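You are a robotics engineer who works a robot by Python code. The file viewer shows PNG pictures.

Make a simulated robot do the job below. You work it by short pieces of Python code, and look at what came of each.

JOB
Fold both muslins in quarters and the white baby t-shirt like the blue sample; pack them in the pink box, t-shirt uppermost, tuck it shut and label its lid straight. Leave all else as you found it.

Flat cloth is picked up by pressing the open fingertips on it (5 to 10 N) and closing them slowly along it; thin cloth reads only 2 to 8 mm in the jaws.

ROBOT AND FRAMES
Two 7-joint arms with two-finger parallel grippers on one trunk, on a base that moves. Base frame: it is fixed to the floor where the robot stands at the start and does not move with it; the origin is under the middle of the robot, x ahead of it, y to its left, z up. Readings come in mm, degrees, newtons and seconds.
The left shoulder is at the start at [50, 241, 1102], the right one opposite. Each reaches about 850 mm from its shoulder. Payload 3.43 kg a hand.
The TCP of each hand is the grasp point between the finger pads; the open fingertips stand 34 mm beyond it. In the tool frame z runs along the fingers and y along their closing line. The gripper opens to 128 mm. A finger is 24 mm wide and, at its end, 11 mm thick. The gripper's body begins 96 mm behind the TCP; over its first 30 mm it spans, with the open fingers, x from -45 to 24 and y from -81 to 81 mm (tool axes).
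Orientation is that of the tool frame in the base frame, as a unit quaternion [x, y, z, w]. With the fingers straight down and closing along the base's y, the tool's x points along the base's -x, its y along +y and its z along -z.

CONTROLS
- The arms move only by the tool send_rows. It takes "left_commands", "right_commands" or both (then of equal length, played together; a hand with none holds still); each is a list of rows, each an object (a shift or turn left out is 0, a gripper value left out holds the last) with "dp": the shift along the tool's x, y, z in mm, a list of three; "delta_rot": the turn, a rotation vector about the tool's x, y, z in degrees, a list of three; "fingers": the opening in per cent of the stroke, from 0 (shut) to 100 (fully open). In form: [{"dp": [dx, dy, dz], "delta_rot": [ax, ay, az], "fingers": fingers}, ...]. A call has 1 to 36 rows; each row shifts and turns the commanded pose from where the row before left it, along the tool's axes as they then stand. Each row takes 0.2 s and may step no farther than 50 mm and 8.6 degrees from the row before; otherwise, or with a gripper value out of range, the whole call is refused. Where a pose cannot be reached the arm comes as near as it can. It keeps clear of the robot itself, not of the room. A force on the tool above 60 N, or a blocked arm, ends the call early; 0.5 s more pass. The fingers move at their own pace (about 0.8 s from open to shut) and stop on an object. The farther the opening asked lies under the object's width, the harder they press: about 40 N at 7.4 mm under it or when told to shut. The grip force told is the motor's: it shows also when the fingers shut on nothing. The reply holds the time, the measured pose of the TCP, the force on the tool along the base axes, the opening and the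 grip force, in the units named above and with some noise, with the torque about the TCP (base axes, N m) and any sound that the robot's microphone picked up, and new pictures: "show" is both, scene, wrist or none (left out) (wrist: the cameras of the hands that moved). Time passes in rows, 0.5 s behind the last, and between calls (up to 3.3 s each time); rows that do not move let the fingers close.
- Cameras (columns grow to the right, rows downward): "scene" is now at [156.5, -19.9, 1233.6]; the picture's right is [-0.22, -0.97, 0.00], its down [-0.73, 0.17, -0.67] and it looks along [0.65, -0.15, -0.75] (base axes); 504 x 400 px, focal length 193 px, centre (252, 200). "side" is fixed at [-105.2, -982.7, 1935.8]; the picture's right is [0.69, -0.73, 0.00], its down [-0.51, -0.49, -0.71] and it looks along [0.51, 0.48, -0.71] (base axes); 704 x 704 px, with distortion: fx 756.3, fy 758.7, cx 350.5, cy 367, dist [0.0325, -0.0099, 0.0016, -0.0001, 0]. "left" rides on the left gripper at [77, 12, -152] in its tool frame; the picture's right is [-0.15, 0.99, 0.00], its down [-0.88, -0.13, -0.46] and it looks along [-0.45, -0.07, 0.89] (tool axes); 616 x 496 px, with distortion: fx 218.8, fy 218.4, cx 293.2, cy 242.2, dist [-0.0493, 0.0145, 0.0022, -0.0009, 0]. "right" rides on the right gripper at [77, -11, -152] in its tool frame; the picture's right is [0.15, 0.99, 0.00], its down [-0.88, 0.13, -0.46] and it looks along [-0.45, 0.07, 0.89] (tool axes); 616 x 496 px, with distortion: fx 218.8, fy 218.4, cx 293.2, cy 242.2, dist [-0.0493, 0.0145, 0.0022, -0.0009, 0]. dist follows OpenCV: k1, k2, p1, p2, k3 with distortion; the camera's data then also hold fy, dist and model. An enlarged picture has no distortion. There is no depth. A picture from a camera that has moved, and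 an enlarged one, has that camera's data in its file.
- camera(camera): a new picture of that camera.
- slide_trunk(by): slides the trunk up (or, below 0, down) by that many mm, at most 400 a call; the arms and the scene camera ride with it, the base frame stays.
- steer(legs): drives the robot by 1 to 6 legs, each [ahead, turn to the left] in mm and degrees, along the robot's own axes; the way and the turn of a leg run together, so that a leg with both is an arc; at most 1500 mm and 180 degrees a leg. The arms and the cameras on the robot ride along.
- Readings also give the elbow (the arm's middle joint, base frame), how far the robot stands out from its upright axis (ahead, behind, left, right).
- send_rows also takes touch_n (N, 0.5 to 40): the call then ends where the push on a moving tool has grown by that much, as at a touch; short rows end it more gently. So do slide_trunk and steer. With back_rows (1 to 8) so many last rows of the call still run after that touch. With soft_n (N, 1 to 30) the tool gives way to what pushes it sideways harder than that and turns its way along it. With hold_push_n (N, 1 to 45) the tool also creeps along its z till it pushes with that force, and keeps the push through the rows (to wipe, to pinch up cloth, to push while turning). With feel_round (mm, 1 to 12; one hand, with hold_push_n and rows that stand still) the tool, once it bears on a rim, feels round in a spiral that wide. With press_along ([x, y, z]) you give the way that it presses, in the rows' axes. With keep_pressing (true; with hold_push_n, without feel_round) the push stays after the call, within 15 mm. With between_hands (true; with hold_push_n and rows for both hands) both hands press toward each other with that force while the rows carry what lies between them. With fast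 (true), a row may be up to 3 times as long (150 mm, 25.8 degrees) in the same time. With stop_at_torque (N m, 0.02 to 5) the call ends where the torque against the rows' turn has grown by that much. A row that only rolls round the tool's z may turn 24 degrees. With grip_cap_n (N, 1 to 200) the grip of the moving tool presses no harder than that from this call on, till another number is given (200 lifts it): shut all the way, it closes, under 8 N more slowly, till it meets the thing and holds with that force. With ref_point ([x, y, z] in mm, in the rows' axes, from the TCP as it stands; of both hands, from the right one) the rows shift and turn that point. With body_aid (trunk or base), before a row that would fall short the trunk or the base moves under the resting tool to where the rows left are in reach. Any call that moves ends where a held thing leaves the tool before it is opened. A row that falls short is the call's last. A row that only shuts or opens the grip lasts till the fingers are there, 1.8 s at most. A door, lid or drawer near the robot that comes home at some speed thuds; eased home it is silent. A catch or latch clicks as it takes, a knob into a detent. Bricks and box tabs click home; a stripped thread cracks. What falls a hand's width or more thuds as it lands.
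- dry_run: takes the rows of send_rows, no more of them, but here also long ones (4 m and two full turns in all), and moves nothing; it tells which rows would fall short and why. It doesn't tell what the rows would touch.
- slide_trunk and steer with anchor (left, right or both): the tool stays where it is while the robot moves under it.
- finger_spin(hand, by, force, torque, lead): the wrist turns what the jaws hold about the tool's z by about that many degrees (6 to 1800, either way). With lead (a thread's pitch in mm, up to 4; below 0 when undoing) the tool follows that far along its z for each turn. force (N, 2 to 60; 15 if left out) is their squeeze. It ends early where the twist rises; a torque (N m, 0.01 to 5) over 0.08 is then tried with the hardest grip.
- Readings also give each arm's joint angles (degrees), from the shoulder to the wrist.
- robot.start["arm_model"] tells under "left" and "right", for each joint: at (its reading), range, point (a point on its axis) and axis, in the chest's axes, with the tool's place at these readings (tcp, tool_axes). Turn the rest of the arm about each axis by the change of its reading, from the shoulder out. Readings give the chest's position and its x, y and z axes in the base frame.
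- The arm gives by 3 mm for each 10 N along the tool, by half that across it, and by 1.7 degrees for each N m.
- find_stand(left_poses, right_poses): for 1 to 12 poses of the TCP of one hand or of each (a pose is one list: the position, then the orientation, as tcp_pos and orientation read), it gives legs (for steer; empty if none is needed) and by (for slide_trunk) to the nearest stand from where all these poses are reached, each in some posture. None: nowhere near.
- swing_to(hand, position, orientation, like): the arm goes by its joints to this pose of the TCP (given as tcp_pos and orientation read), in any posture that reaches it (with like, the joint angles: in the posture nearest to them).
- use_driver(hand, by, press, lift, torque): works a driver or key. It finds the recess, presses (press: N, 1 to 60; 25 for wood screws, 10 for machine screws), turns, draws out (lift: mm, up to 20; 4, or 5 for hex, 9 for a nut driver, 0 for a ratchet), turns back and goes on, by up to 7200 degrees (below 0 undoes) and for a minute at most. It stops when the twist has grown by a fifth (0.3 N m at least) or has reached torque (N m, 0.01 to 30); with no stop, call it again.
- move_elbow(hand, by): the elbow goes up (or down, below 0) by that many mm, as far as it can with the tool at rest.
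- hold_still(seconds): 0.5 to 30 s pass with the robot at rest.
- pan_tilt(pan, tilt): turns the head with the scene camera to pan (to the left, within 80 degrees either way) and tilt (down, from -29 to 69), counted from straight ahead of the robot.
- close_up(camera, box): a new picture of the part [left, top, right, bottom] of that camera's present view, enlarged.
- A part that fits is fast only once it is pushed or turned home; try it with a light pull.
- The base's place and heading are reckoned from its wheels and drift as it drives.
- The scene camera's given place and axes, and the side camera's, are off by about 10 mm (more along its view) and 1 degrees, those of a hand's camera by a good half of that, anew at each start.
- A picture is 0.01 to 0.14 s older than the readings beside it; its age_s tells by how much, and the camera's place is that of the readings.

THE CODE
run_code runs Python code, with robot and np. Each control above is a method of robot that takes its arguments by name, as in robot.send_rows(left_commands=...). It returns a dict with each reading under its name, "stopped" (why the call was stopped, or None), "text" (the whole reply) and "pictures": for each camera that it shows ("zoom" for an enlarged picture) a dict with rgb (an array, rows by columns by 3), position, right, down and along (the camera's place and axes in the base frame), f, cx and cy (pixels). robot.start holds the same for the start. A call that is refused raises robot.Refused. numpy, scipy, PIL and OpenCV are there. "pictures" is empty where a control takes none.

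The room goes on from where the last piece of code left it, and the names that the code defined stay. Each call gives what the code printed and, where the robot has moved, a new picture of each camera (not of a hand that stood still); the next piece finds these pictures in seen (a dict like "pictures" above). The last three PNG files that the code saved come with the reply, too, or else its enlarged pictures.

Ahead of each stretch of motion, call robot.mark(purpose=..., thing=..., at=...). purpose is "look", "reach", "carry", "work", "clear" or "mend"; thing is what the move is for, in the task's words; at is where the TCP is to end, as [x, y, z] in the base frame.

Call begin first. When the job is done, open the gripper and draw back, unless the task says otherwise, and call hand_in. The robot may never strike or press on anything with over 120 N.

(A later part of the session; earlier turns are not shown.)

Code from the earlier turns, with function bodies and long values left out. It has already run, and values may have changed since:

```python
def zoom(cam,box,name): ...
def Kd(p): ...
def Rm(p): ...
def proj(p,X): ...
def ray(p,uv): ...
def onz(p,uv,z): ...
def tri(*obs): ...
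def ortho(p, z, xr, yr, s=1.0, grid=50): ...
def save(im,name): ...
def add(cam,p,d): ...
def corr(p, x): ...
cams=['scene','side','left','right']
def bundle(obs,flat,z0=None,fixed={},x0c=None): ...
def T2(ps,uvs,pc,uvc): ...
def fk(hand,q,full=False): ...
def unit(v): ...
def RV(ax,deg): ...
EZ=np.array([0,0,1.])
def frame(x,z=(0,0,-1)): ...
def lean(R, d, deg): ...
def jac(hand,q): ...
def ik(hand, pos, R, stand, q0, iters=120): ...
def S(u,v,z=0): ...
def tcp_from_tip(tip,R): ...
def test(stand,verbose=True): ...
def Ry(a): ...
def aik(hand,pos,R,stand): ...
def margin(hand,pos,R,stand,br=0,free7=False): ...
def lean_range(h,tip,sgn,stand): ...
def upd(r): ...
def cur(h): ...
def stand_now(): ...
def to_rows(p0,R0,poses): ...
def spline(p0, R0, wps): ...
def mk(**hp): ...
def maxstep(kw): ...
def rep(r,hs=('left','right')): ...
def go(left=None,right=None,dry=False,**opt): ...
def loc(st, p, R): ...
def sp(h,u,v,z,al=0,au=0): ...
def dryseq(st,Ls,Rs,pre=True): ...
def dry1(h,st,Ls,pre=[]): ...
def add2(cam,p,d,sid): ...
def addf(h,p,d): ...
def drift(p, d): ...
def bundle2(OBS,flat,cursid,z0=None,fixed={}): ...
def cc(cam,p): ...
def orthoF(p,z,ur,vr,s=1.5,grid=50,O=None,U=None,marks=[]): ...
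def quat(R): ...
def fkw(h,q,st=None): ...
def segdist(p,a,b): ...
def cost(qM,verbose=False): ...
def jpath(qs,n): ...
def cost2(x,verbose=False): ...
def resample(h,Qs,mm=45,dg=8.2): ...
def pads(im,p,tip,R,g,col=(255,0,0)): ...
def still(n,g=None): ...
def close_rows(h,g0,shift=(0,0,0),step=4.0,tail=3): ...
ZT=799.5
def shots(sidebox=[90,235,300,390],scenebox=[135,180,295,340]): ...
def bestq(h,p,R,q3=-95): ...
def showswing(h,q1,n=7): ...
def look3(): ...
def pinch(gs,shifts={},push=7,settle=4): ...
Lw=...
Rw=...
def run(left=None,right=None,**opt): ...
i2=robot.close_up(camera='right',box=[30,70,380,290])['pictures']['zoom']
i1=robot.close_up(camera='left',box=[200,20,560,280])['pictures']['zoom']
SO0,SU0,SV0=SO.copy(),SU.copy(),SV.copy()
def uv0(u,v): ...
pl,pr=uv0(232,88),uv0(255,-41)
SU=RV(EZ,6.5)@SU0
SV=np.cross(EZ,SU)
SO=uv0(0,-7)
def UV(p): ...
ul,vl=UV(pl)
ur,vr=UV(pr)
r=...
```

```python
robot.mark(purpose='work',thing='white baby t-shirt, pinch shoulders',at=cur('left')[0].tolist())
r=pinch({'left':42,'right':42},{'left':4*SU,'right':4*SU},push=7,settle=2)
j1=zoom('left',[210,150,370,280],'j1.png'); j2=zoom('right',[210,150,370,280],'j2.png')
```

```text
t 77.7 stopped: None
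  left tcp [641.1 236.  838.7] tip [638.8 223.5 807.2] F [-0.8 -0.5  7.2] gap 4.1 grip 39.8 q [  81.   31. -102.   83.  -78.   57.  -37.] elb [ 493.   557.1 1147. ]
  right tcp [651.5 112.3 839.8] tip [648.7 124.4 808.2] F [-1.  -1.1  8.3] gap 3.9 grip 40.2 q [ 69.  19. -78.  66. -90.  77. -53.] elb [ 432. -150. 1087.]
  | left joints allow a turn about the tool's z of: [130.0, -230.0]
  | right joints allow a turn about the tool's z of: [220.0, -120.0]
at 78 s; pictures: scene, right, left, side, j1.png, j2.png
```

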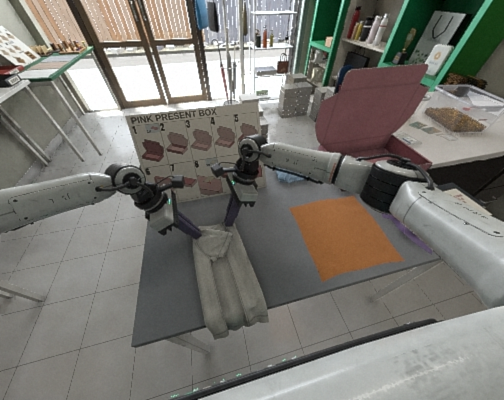

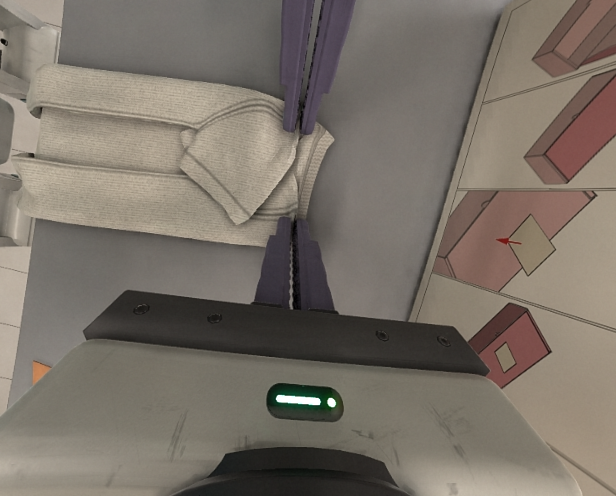

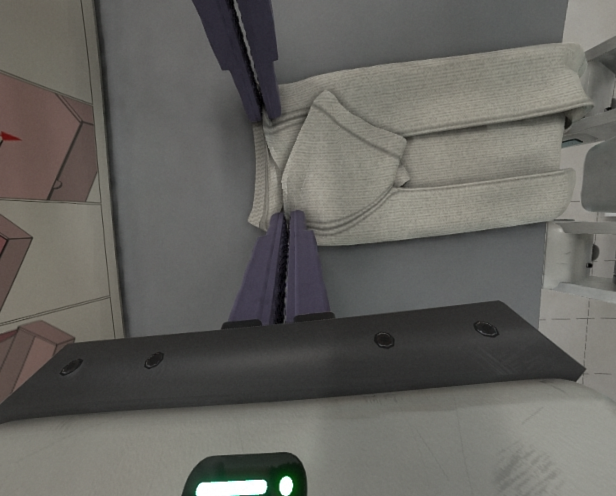

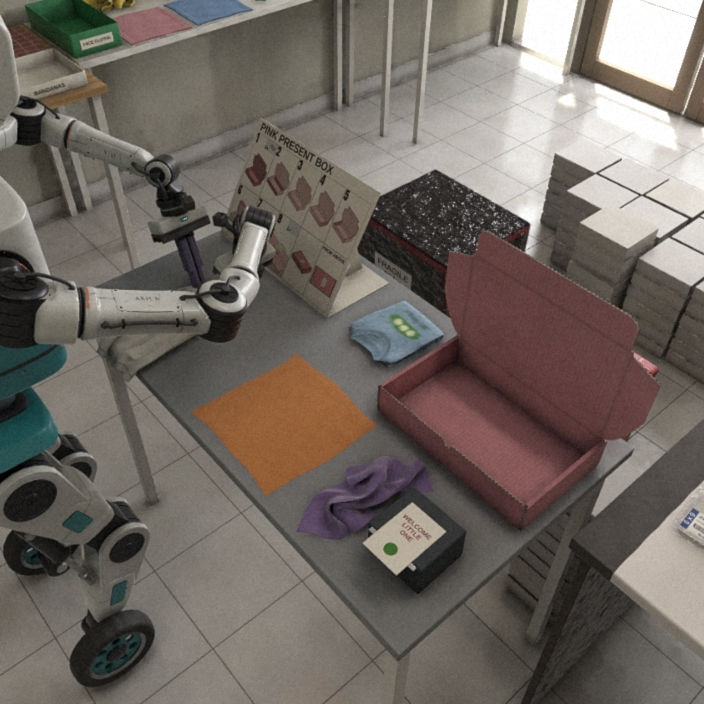

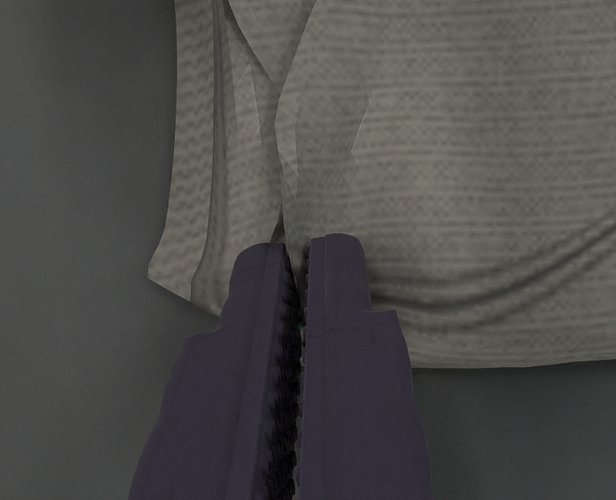

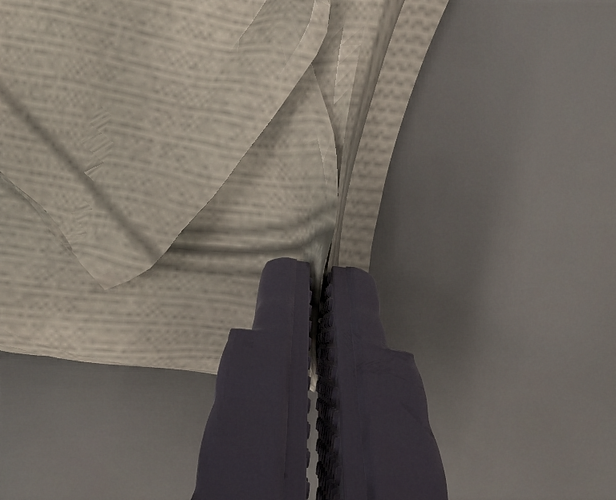

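```python
def tipUV(h):
    p,R=cur(h); t=p+34*R[:,2]; return np.array([*UV(t),t[2]-ZT])
tl,tr=tipUV('left'),tipUV('right'); print(tl,tr)
robot.mark(purpose='work',thing='white baby t-shirt, draw hem back on the table',at=sp('left',tl[0]+68,tl[1],30,21)[0].tolist())
r=run(left=[(2,*sp('left',tl[0]+6,tl[1]+1,17,21,4.5)),(6,*sp('left',tl[0]+70,tl[1]+1,32,21,3))],right=[(2,*sp('right',tr[0]+6,tr[1]-1,18,-21,4.5)),(6,*sp('right',tr[0]+70,tr[1]-1,32,-21,3))])
def hv(z=7,ur=(-60,400),vr=(-120,120),s=1.8):
    i2=robot.camera(camera='right')['pictures']['right']; i1=robot.camera(camera='left')['pictures']['left']; b=robot.close_up(camera='scene',box=[135,180,295,340])['pictures']['zoom']
    save(np.hstack([orthoF(cc('right',i2),ZT+z,ur,vr,s,grid=20),orthoF(cc('left',i1),ZT+z,ur,vr,s,grid=20),orthoF(cc('scene',b),ZT+z,ur,vr,s,grid=20)]),'o1.png')
hv()
```

```text
[243.1  50.9   7.7] [251.3 -48.3   8.7]
t 79.9 stopped: None
  left tcp [710.5 239.4 858.1] tip [709.1 227.4 826.3] F [-0.5 -1.1 -1. ] gap 4.1 grip 40.0 q [ 82.  24. -98.  65. -74.  64. -48.] elb [ 505.  521. 1149.]
  right tcp [721.4 112.5 860.9] tip [719.6 124.5 829.1] F [0.2 0.5 0.6] gap 3.9 grip 39.9 q [ 74.   6. -77.  39. -88.  79. -67.] elb [ 458.  -85. 1113.]
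  | left joints allow a turn about the tool's z of: [120.0, -240.0]
  | right joints allow a turn about the tool's z of: [240.0, -100.0]
at 80 s; pictures: scene, right, left, side, o1.png
```

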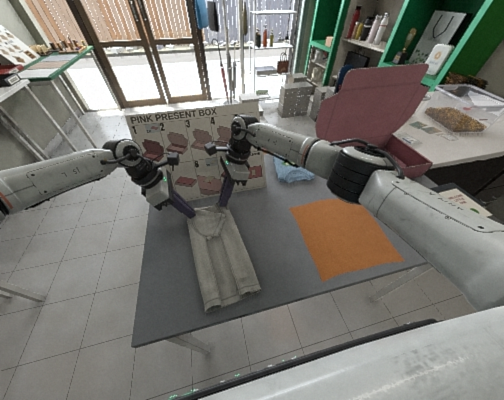

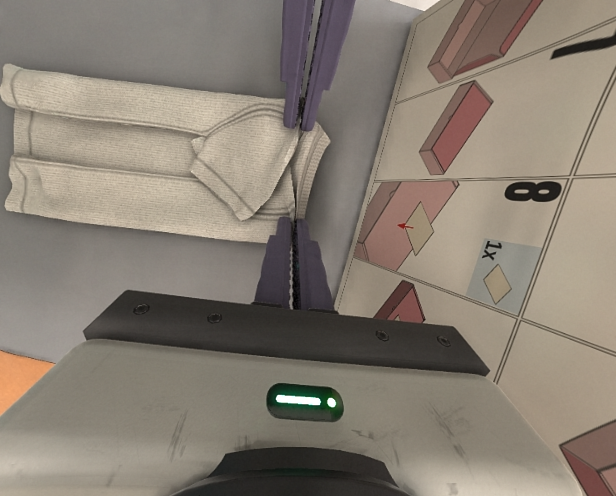

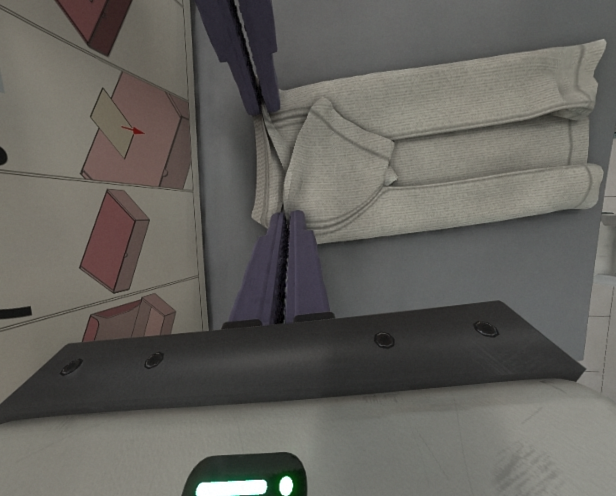

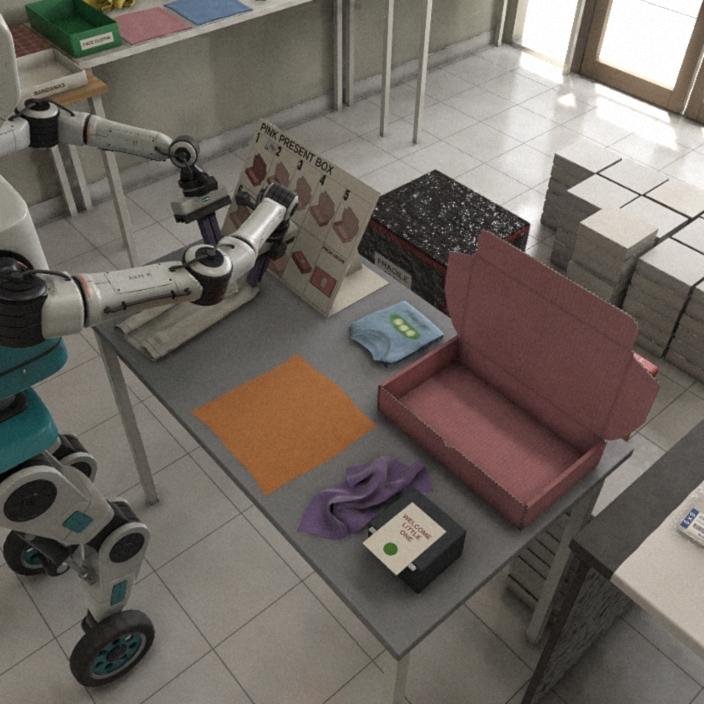

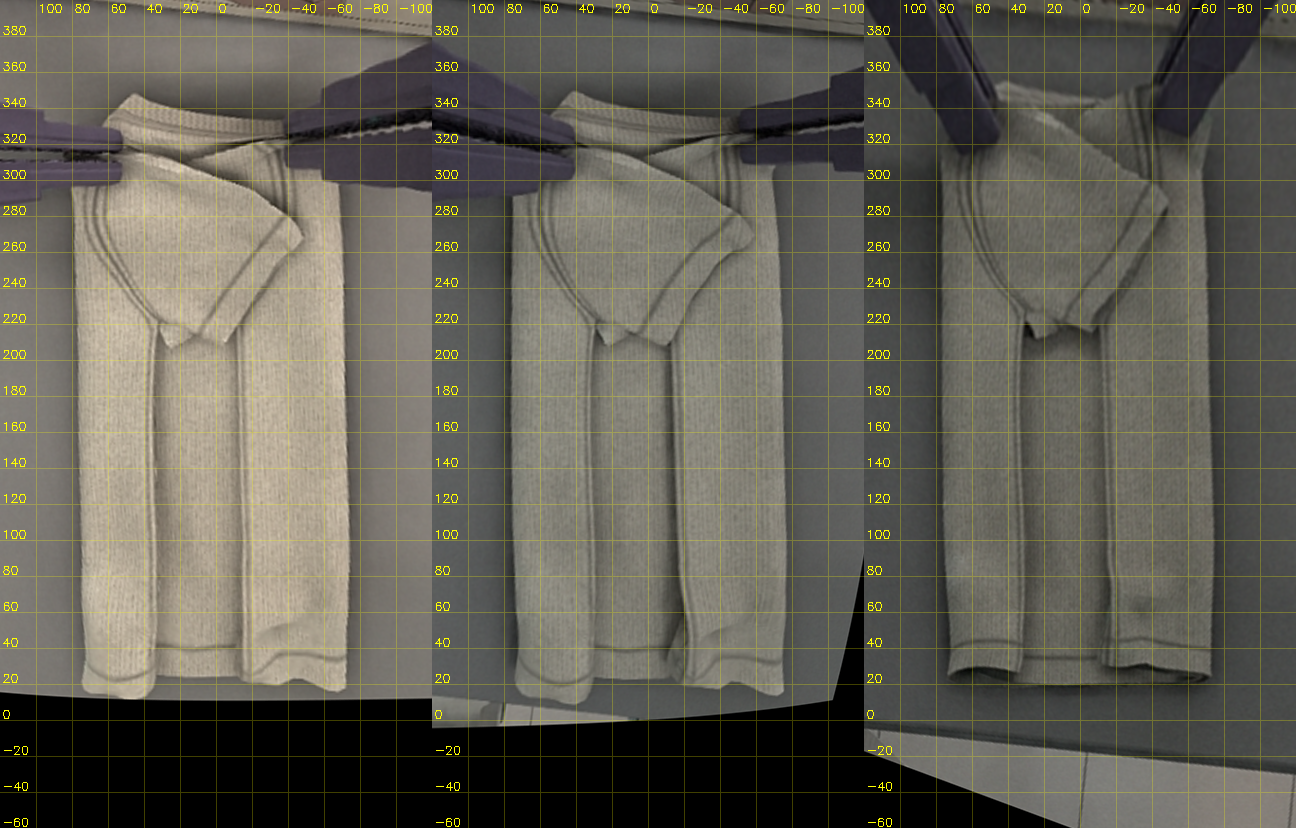

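```python
s=stand_now(); c_,s_=np.cos(np.radians(s[2])),np.sin(np.radians(s[2]))
stb=(s[0]-165*c_,s[1]-165*s_,s[2],s[3])
A1=[(3,*sp('left',296,48,62,21,-8)),(3,*sp('left',272,44,82,21,-25))]
B1=[(3,*sp('right',303,-53,62,-21,-8)),(3,*sp('right',279,-57,82,-21,-25))]
A2=[(3,*sp('left',92,54,62,21,-45)),(4,*sp('left',78,52,33,21,-68)),(4,*sp('left',20,52,33,21,-68))]
B2=[(3,*sp('right',86,-47,62,-21,-45)),(4,*sp('right',72,-49,33,-21,-68)),(4,*sp('right',14,-49,33,-21,-68))]
print(robot.dry_run(**mk(left=[w[1:] for w in A1]+[loc(stb,*w[1:]) for w in A2],right=[w[1:] for w in B1]+[loc(stb,*w[1:]) for w in B2]))['text'])
for h,W in (('left',A2),('right',B2)):
    for w in W: print(h,margin(h,w[1],w[2],stb))
```

```text
left hand would fall short: row 4, 5 (row 4: joint 5 at its end (1 is at the shoulder); short by 45.0 mm and 23.0 degrees; another posture of the arm reaches the last pose; with body_aid the robot looks for a place from which the rows are in reach)
left (np.float64(0.19280767627375894), (array([  82.9,   36. , -114. ,  121.2, -163.8,   60.8,   22.1]), array([ 319. ,  596.7, 1151.1]), array([ 307.8,  317.7, 1039.7])))
left (np.float64(9.12004926706758), (array([ 15.8,  32.5, -64.7, 115.9, 144.7,  55.3,  -9.7]), array([141.7, 599.1, 933.2]), array([238.4, 314.5, 926.9])))
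left (np.float64(-10.074125366269262), (array([ 13.3,  34.6, -72.7, 122.1, 137. ,  62.8,  -5.4]), array([127.7, 609.4, 934.2]), array([180.4, 313.5, 926.9])))
right (np.float64(11.158895502386201), (array([  37.6,   39.3,  -59.6,  117.7, -152.8,   57.8,  -36.3]), array([ 136.6, -221.4,  999.1]), array([ 306.8,   23.1, 1039.7])))
right (np.float64(18.210068318176212), (array([  61.9,   42.3, -114. ,  115. ,  145.8,   53.1,   26.1]), array([ 183.2, -238.5, 1070.7]), array([237.4,  19.9, 926.9])))
right (np.float64(-0.30194471948123197), (array([  64.4,   42.5, -124.9,  123.2,  140.8,   64. ,   29.4]), array([ 184.6, -241.1, 1077.8]), array([179.4,  18.9, 926.9])))
at 80 s; pictures: scene, side
```

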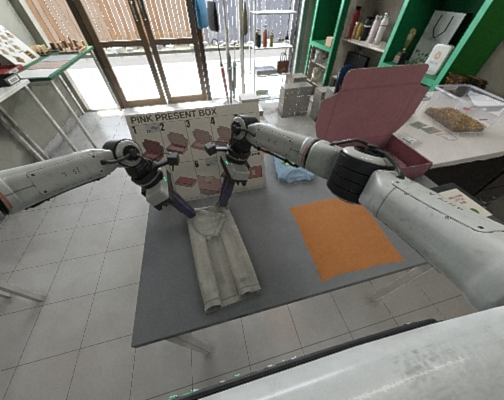

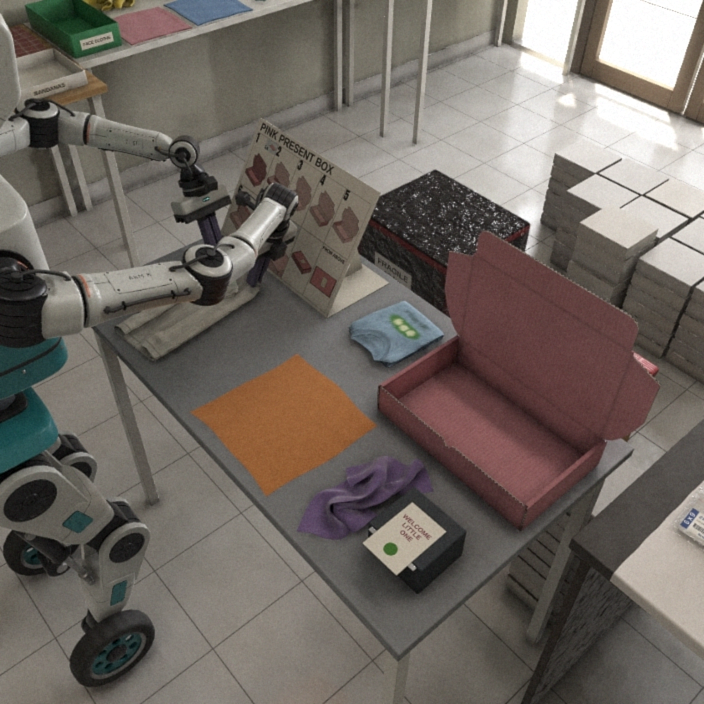

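```python
def marginB(hand,pos,R,stand):
    r=aik(hand,pos,R,stand)
    if r is None: return -99
    Q,mar,E,W=r; m=mar[0].copy(); m[(Q[0,:,4]>0)|(Q[0,:,2]>0)|(E[:,2]<ZT+130)]=-50
    return m.max()
for back in (0,100,165,230):
  for al in (21,30,40):
    stb=(s[0]-back*c_,s[1]-back*s_,s[2],s[3])
    print(back,al,[(au,round(min(marginB('left',*sp('left',70,52,33,al,au),stb),marginB('right',*sp('right',66,-49,33,-al,au),stb)))) for au in (-10,-20,-30,-40,-50,-60,-70)])
```

```text
0 21 [(-10, 9), (-20, 3), (-30, 0), (-40, -10), (-50, -6), (-60, -1), (-70, 7)]
0 30 [(-10, 8), (-20, 2), (-30, -3), (-40, -6), (-50, 2), (-60, 7), (-70, 13)]
0 40 [(-10, 9), (-20, 5), (-30, 3), (-40, 3), (-50, 5), (-60, 9), (-70, 15)]
100 21 [(-10, 28), (-20, 20), (-30, 13), (-40, -4), (-50, -9), (-60, -8), (-70, 1)]
100 30 [(-10, 27), (-20, 20), (-30, 13), (-40, -3), (-50, -4), (-60, 1), (-70, -4)]
100 40 [(-10, 28), (-20, 22), (-30, 18), (-40, 14), (-50, 1), (-60, -11), (-70, -50)]
165 21 [(-10, 42), (-20, 34), (-30, 21), (-40, 2), (-50, -11), (-60, -15), (-70, -50)]
165 30 [(-10, 41), (-20, 33), (-30, 22), (-40, 5), (-50, -10), (-60, -50), (-70, -50)]
165 40 [(-10, 43), (-20, 36), (-30, 31), (-40, 21), (-50, 10), (-60, -5), (-70, -50)]
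230 21 [(-10, 50), (-20, 49), (-30, 31), (-40, 10), (-50, -9), (-60, -15), (-70, -50)]
230 30 [(-10, 53), (-20, 49), (-30, 32), (-40, 13), (-50, -1), (-60, -50), (-70, -50)]
230 40 [(-10, 55), (-20, 51), (-30, 45), (-40, 29), (-50, 19), (-60, 8), (-70, -50)]
at 80 s; pictures: none, as the robot has not moved
```

```python
robot.mark(purpose='work',thing='white baby t-shirt, fold collar end onto hem',at=sp('left',72,52,34,24,-36)[0].tolist())
r=run(left=A1,right=B1)
if r:
    r=upd(robot.steer(legs=[[-165,0]])); rep(r); print(r['robot x, y, heading'],tipUV('left'),tipUV('right'))
    r=run(left=[(3,*sp('left',94,54,62,23,-31)),(3,*sp('left',80,53,38,24,-36))],right=[(3,*sp('right',88,-46,62,-23,-31)),(3,*sp('right',74,-48,38,-24,-36))])
    a=robot.close_up(camera='side',box=[90,250,260,390])['pictures']['zoom']; save(a['rgb'],'k1.png')
    b=robot.camera(camera='scene')['pictures']['scene']
    c0=proj(cc('scene',b),S(110,0,10))[0]; b=robot.close_up(camera='scene',box=[int(c0[0]-55),int(c0[1]-45),int(c0[0]+55),int(c0[1]+45)])['pictures']['zoom']; save(b['rgb'],'k2.png')
```

```text
t 81.6 stopped: None
  left tcp [654.7 229.1 909.5] tip [668.1 217.  880.7] F [ 0.3 -2.1 -1.3] gap 3.9 grip 40.0 q [  92.   38. -108.  110. -118.   49.   -4.] elb [ 481.  589. 1196.]
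  right tcp [662.8 103.2 909.1] tip [676.1 115.8 880.4] F [ 0.5  0.3 -0.4] gap 3.7 grip 40.7 q [  70.   35.  -80.  100. -115.   60.  -36.] elb [ 393. -227. 1107.]
  | left joints allow a turn about the tool's z of: [200.0, -230.0]
  | right joints allow a turn about the tool's z of: [250.0, -140.0]
t 83.3 stopped: None
  left tcp [493.2 246.6 910.2] tip [506.6 234.5 881.4] F [ 0.4 -0.6 -1.5] gap 3.9 grip 39.9 q [  92.   38. -108.  110. -118.   49.   -4.] elb [ 320.  607. 1196.]
  right tcp [502.  120.6 909.6] tip [515.3 133.2 880.9] F [ 0.7  0.4 -0.6] gap 3.7 grip 40.5 q [  70.   35.  -80.  100. -114.   60.  -36.] elb [ 233. -209. 1107.]
[-21.6, 222.7, -5.5] [111.1  64.2  81.9] [118.1 -37.3  81.4]
t 85.9 stopped: None
  left tcp [457.6 236.  863.2] tip [476.  222.5 838. ] F [ 1.5 -1.9 -2.2] gap 3.9 grip 40.1 q [  79.   39. -109.  118. -154.   52.   14.] elb [ 310.  613. 1138.]
  right tcp [453.2 108.  862.5] tip [471.1 122.2 837.3] F [ 0.   0.9 -0.2] gap 3.7 grip 39.9 q [  58.   45.  -82.  114. -139.   48.  -27.] elb [ 176. -247. 1071.]
  | left joints allow a turn about the tool's z of: [220.0, -220.0]
  | right joints allow a turn about the tool's z of: [260.0, -200.0]
at 86 s; pictures: scene, right, left, side, k1.png, k2.png
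```

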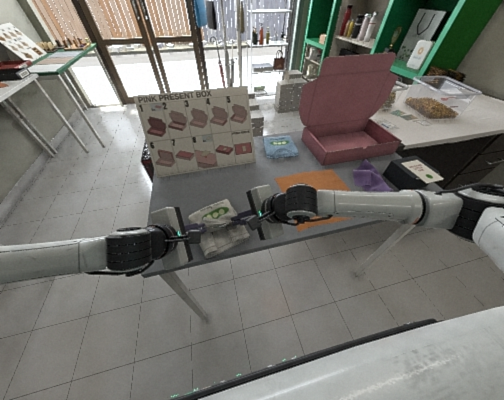

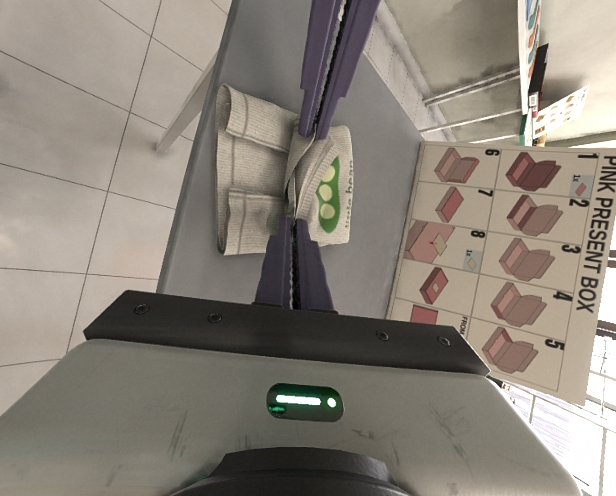

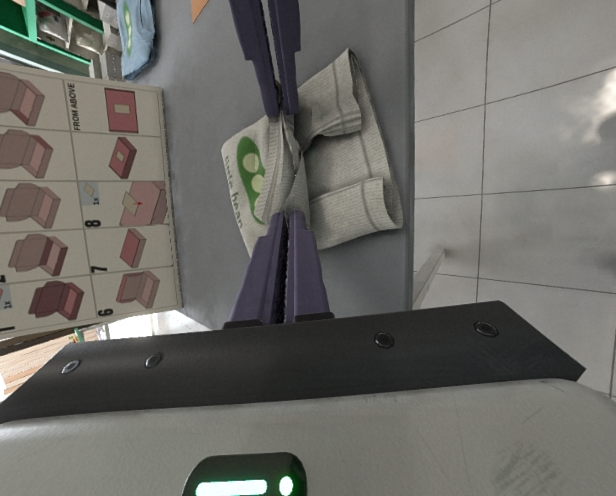

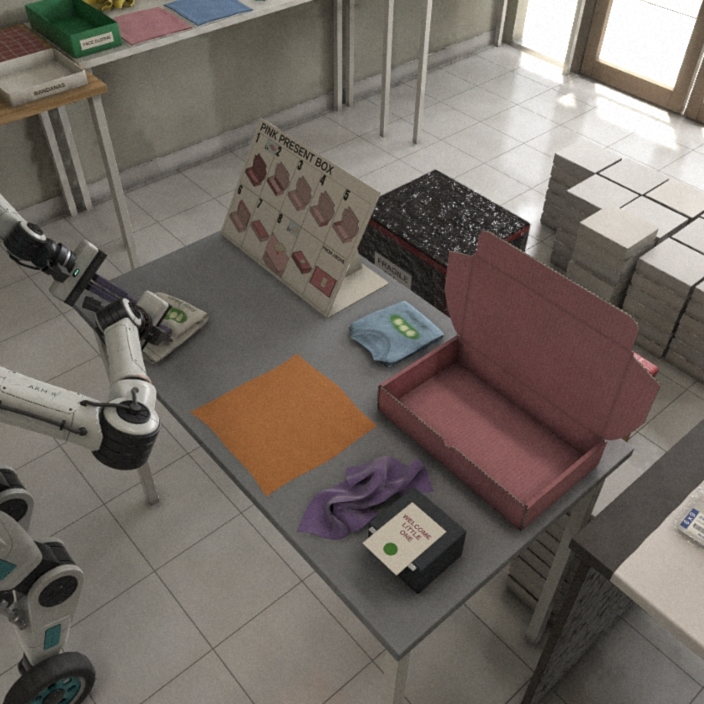

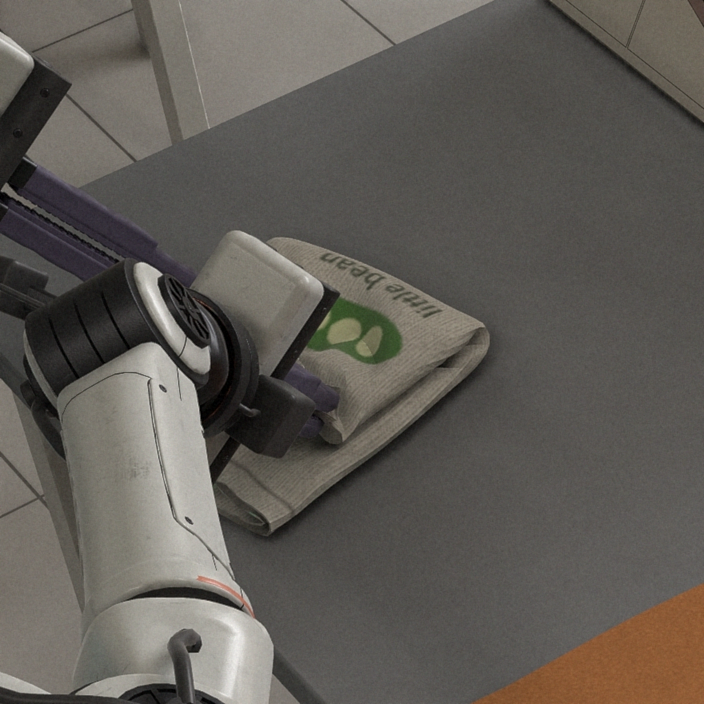

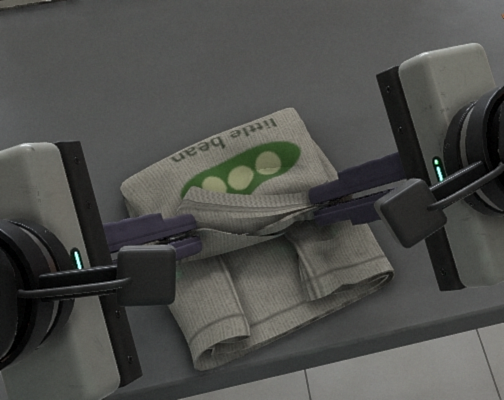

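```python
i2=robot.close_up(camera='right',box=[190,60,420,290])['pictures']['zoom']
i1=robot.close_up(camera='left',box=[190,30,430,290])['pictures']['zoom']
ur,vr=(-20,240),(-110,110)
save(np.vstack([np.hstack([orthoF(cc('right',i2),ZT+10,ur,vr,2,grid=20),orthoF(cc('left',i1),ZT+10,ur,vr,2,grid=20)]),np.hstack([orthoF(cc('scene',b),ZT+10,ur,vr,2,grid=20),orthoF(cc('side',a),ZT+10,ur,vr,2,grid=20)])]),'o1.png')
```

```text
at 86 s; pictures: o1.png
```

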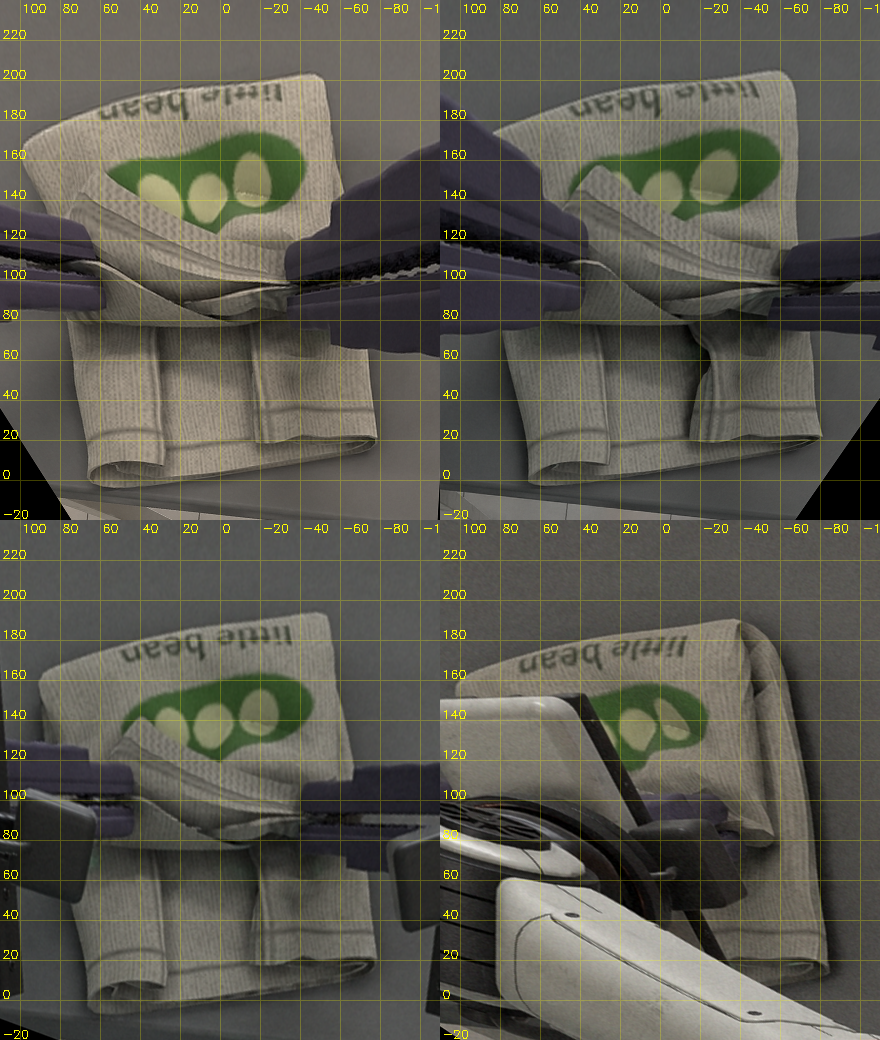

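```python
robot.mark(purpose='work',thing='white baby t-shirt, lay collar flat',at=sp('left',80,52,45,22,0)[0].tolist())
r=run(left=[(2,*sp('left',74,52,34,24,-36),16),(2,*sp('left',70,52,36,24,-33),30),(5,*sp('left',84,52,52,22,0),100)],right=[(2,*sp('right',71,-48,34,-24,-36),16),(2,*sp('right',69,-48,36,-24,-33),30),(5,*sp('right',84,-42,52,-22,0),100)])
def four(z=10,ur=(-20,240),vr=(-110,110),c=(100,0),sidebox=None):
    P={}
    for k in cams:
        p=robot.camera(camera=k)['pictures'][k]; q=cc(k,p)
        uv=proj(q,[S(u,v,z) for u in ur for v in vr]); H,W=p['rgb'].shape[:2]
        box=[max(0,uv[:,0].min()),max(0,uv[:,1].min()),min(W,uv[:,0].max()),min(H,uv[:,1].max())]
        if box[2]-box[0]<20 or box[3]-box[1]<20 or uv.min()<-5000: P[k]=p; continue
        P[k]=robot.close_up(camera=k,box=[int(x) for x in box])['pictures']['zoom']
    s_=min(560/(ur[1]-ur[0]),560/(vr[1]-vr[0]))
    o=lambda k:orthoF(cc(k,P[k]),ZT+z,ur,vr,s_,grid=20)
    save(P['side']['rgb'],'k1.png'); save(P['scene']['rgb'],'k2.png')
    save(np.vstack([np.hstack([o('right'),o('left')]),np.hstack([o('scene'),o('side')])]),'o1.png')
    return P
P=four(20)
```

```text
t 88.6 stopped: None
  left tcp [479.5 235.  882.2] tip [479.7 222.3 850.7] F [-0.4 -1.3 -2.2] gap 99.8 grip 0.0 q [  89.   31. -106.   90.  -80.   54.  -30.] elb [ 335.  574. 1184.]
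  right tcp [481.6 114.7 883.5] tip [481.4 127.6 852. ] F [ 0.3 -0.2  2.1] gap 99.6 grip 0.2 q [ 72.  27. -79.  79. -89.  74. -48.] elb [ 258. -173. 1111.]
  | left joints allow a turn about the tool's z of: [140.0, -230.0]
  | right joints allow a turn about the tool's z of: [220.0, -120.0]
at 89 s; pictures: scene, right, left, side, k1.png, k2.png, o1.png
```

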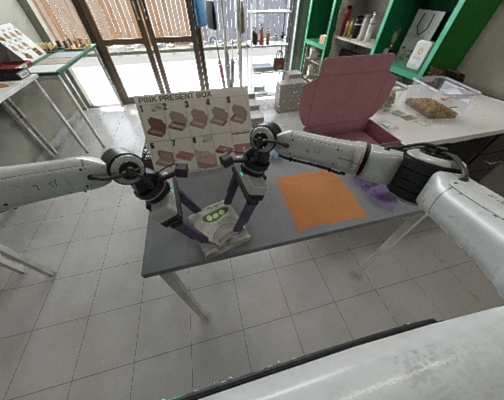

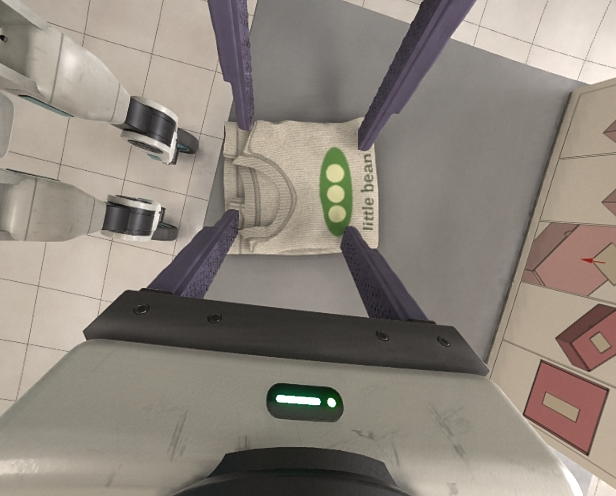

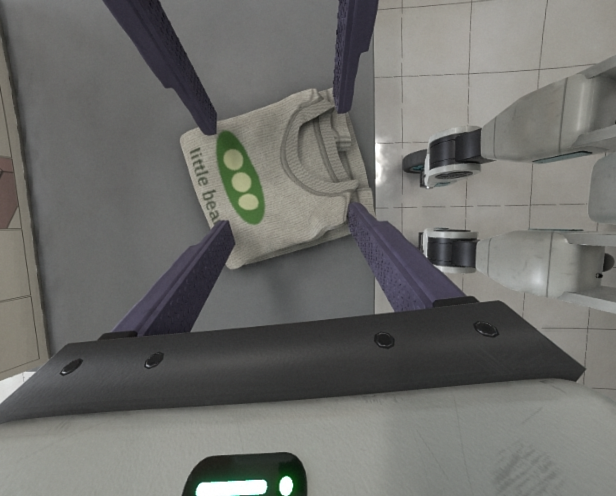

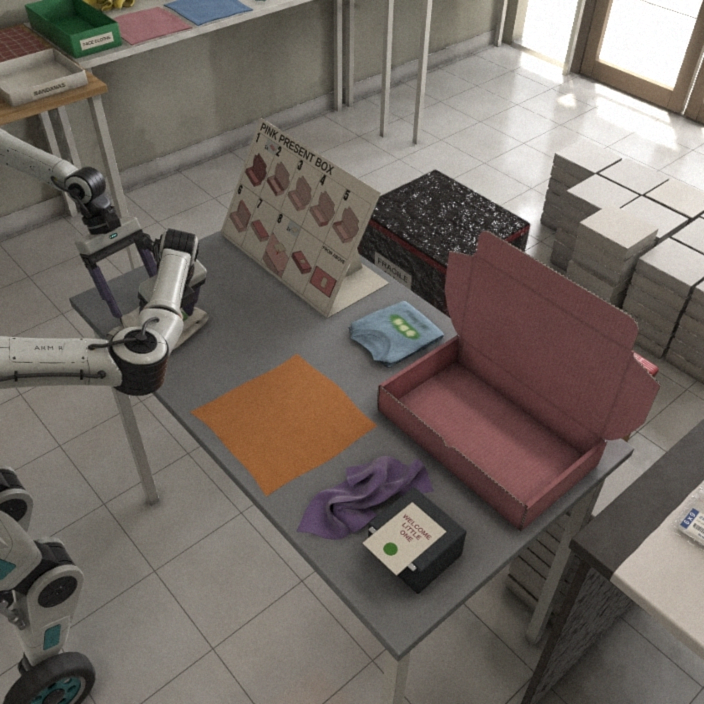

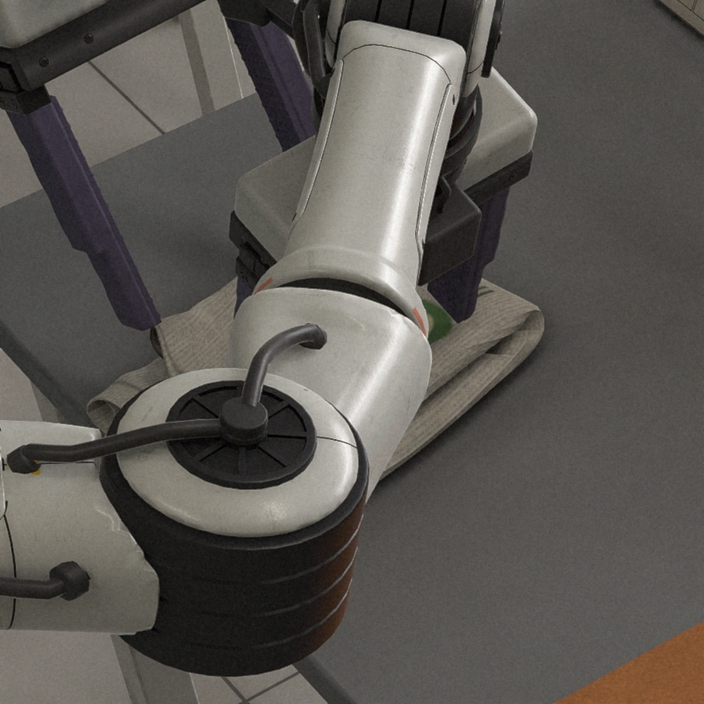

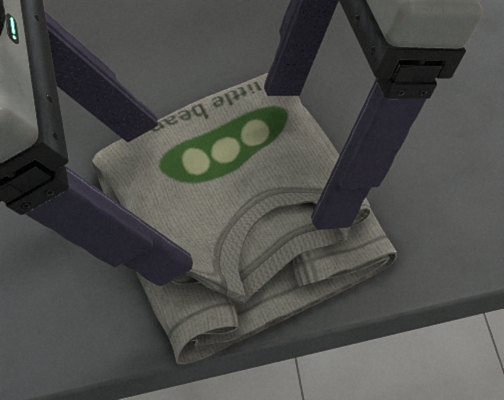

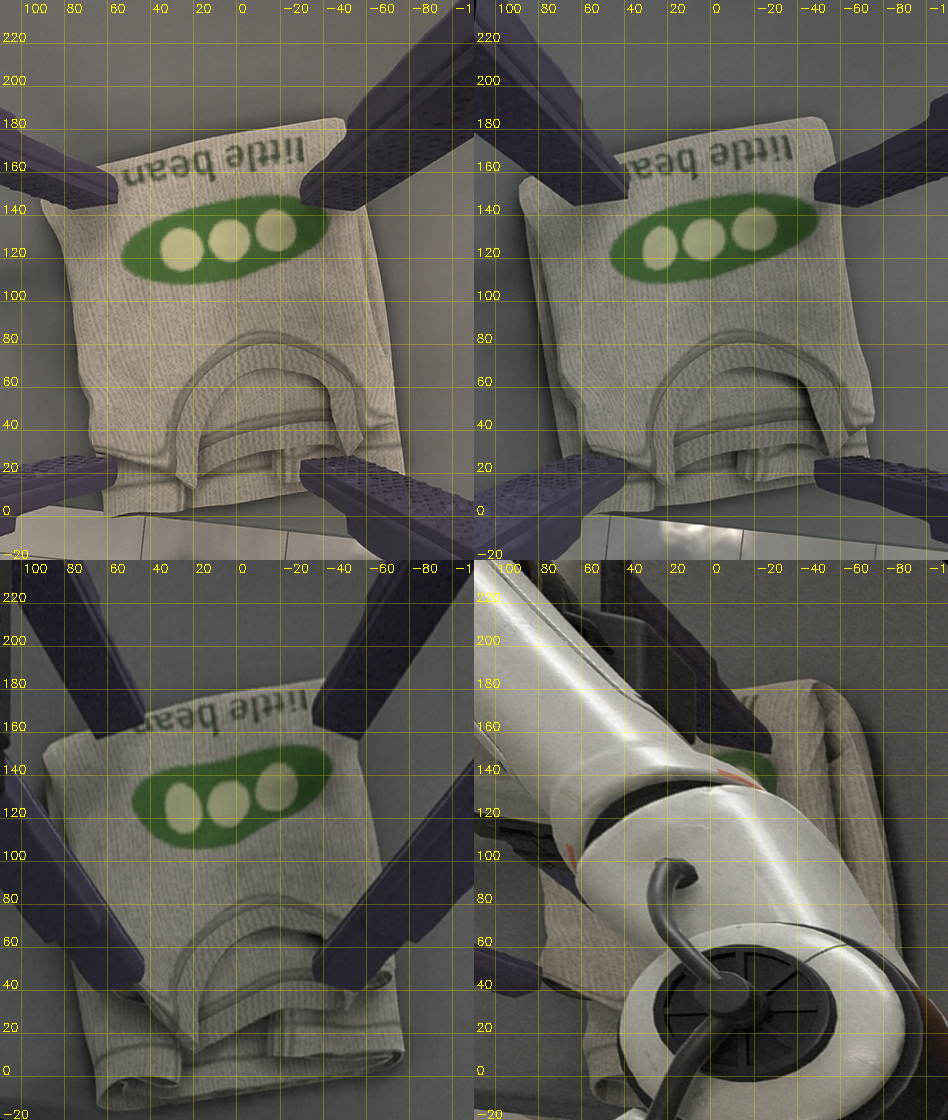

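```python
SH=dict(O=SO.copy(),U=SU.copy())
def lp(x,y,z,st=None):
    st=st or stand_now(); p=RV(EZ,st[2])@np.array([x,y,0.])+[st[0],st[1],0]; p[2]=z; return p
hd=stand_now()[2]; FW=RV(EZ,hd)@[1,0,0]; LF=np.cross(EZ,FW)
robot.mark(purpose='clear',thing='white baby t-shirt',at=lp(400,170,1000).tolist())
r=run(left=[(3,*sp('left',80,65,100,20,0),60),(5,lp(400,170,1000),lean(frame(-LF),LF,12),32)],right=[(3,*sp('right',86,-60,100,-20,0),60),(5,lp(500,-200,1000),lean(frame(LF),LF,-12),32)])
P=four(20)
if r:
    robot.mark(purpose='reach',thing='orange muslin',at=[500,-200,1000])
    r=upd(robot.steer(legs=[[30,-72],[388,0],[30,72.5]])); rep(r); print(r['robot x, y, heading'])
```

```text
t 90.9 stopped: None
  left tcp [389.3 351.8 999.7] tip [388.7 344.7 966.5] F [ 0.3 -0.7 -0.3] gap 32.0 grip 0.0 q [ 108.   53. -104.  117.  -75.   75.  -28.] elb [ 264.  672. 1251.]
  right tcp [452.5 -26.3 999.9] tip [453.3 -19.3 966.6] F [ 0.  -0.6  1. ] gap 31.5 grip 0.0 q [ 85.  45. -76.  92. -85.  92. -44.] elb [ 209. -251. 1177.]
  | left joints allow a turn about the tool's z of: [140.0, -210.0]
  | right joints allow a turn about the tool's z of: [210.0, -120.0]
t 99.6 stopped: None
  left tcp [ 498.9  -69.4 1000.3] tip [498.3 -76.5 967.1] F [ 1.2 -1.5 -1.2] gap 32.0 grip 0.0 q [ 108.   53. -104.  117.  -75.   75.  -28.] elb [ 378.  252. 1251.]
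  right tcp [ 557.3 -447.2 1000.4] tip [ 558.2 -440.3  967.1] F [0.2 0.5 0.8] gap 31.5 grip 0.2 q [ 85.  45. -76.  92. -85.  92. -43.] elb [ 312. -669. 1177.]
[82.9, -191.8, -6.3]
at 100 s; pictures: scene, right, left, side, k1.png, k2.png, o1.png
```

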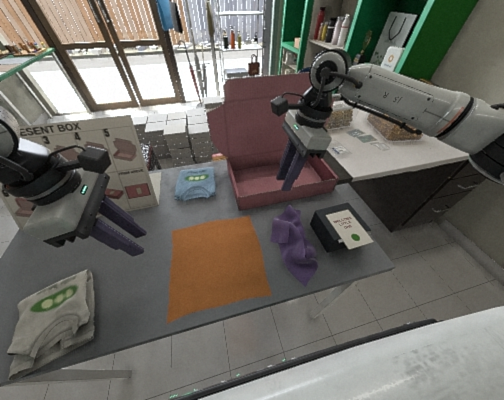

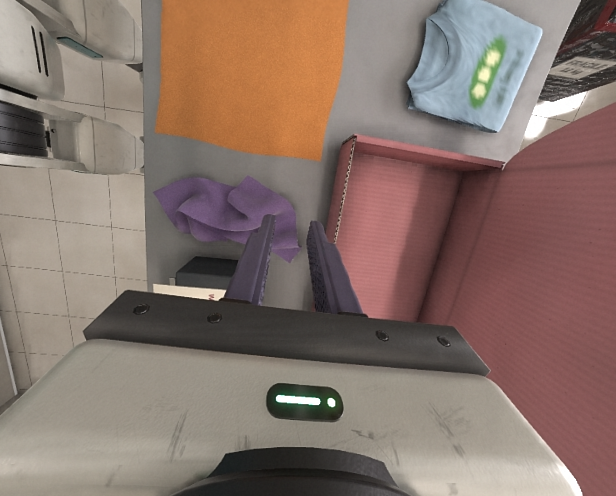

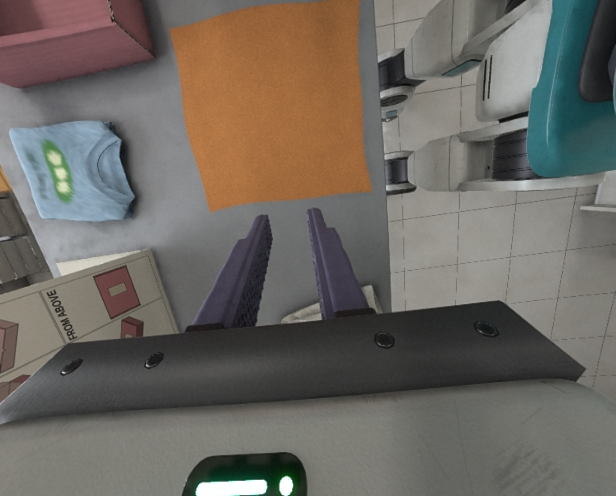

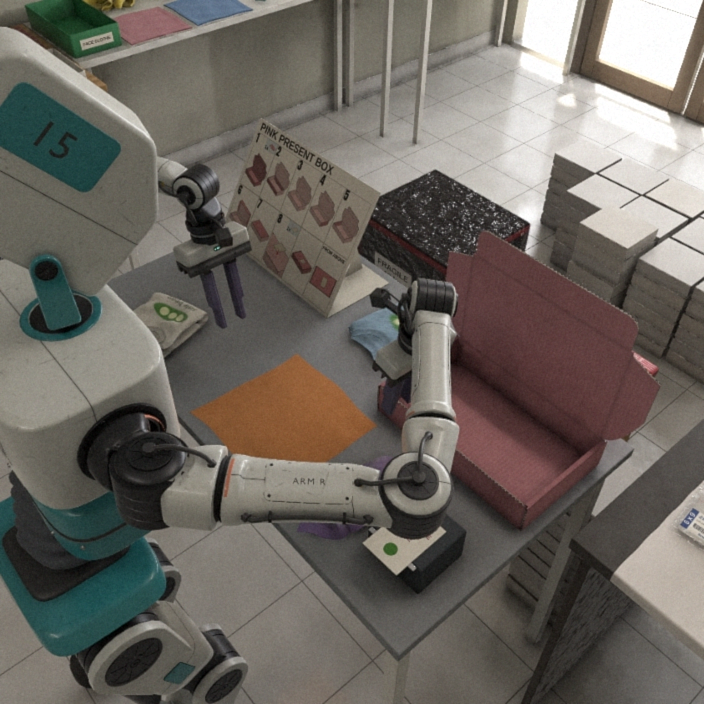

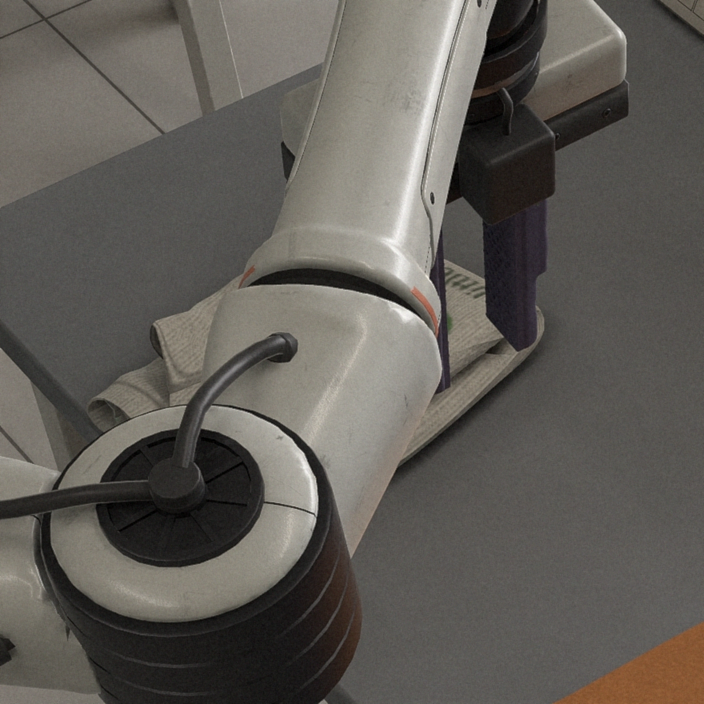

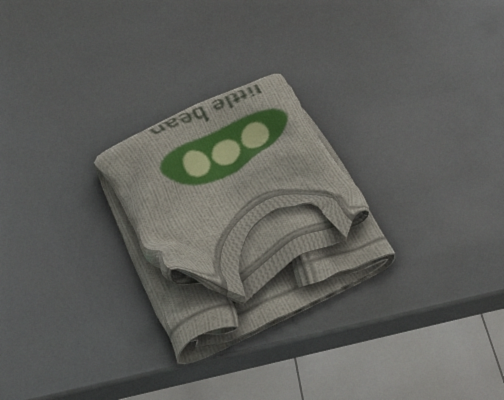

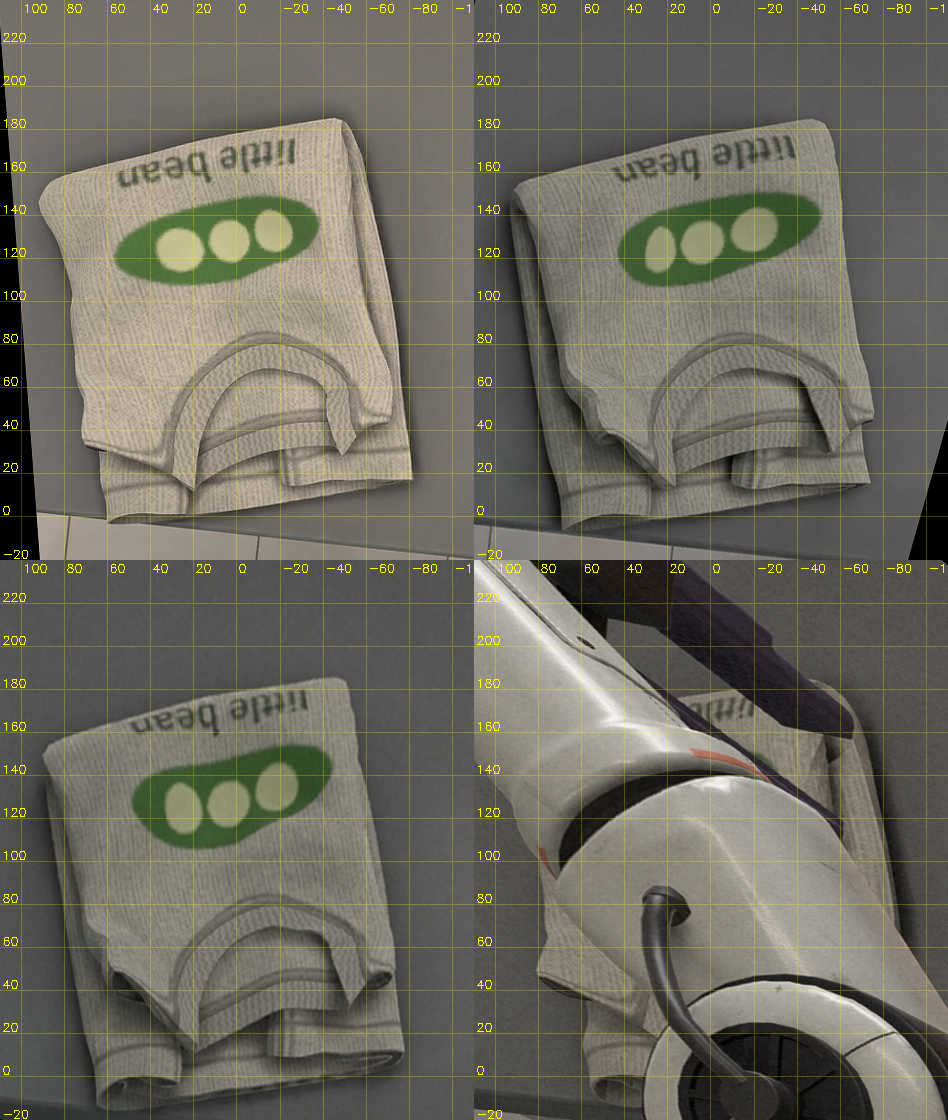

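```python
m1=zoom('left',[0,0,400,230],'m1.png')
m2=zoom('right',[130,90,530,320],'m2.png')
m3=zoom('scene',[155,155,400,335],'m3.png')
```

```text
at 100 s; pictures: m1.png, m2.png, m3.png
```

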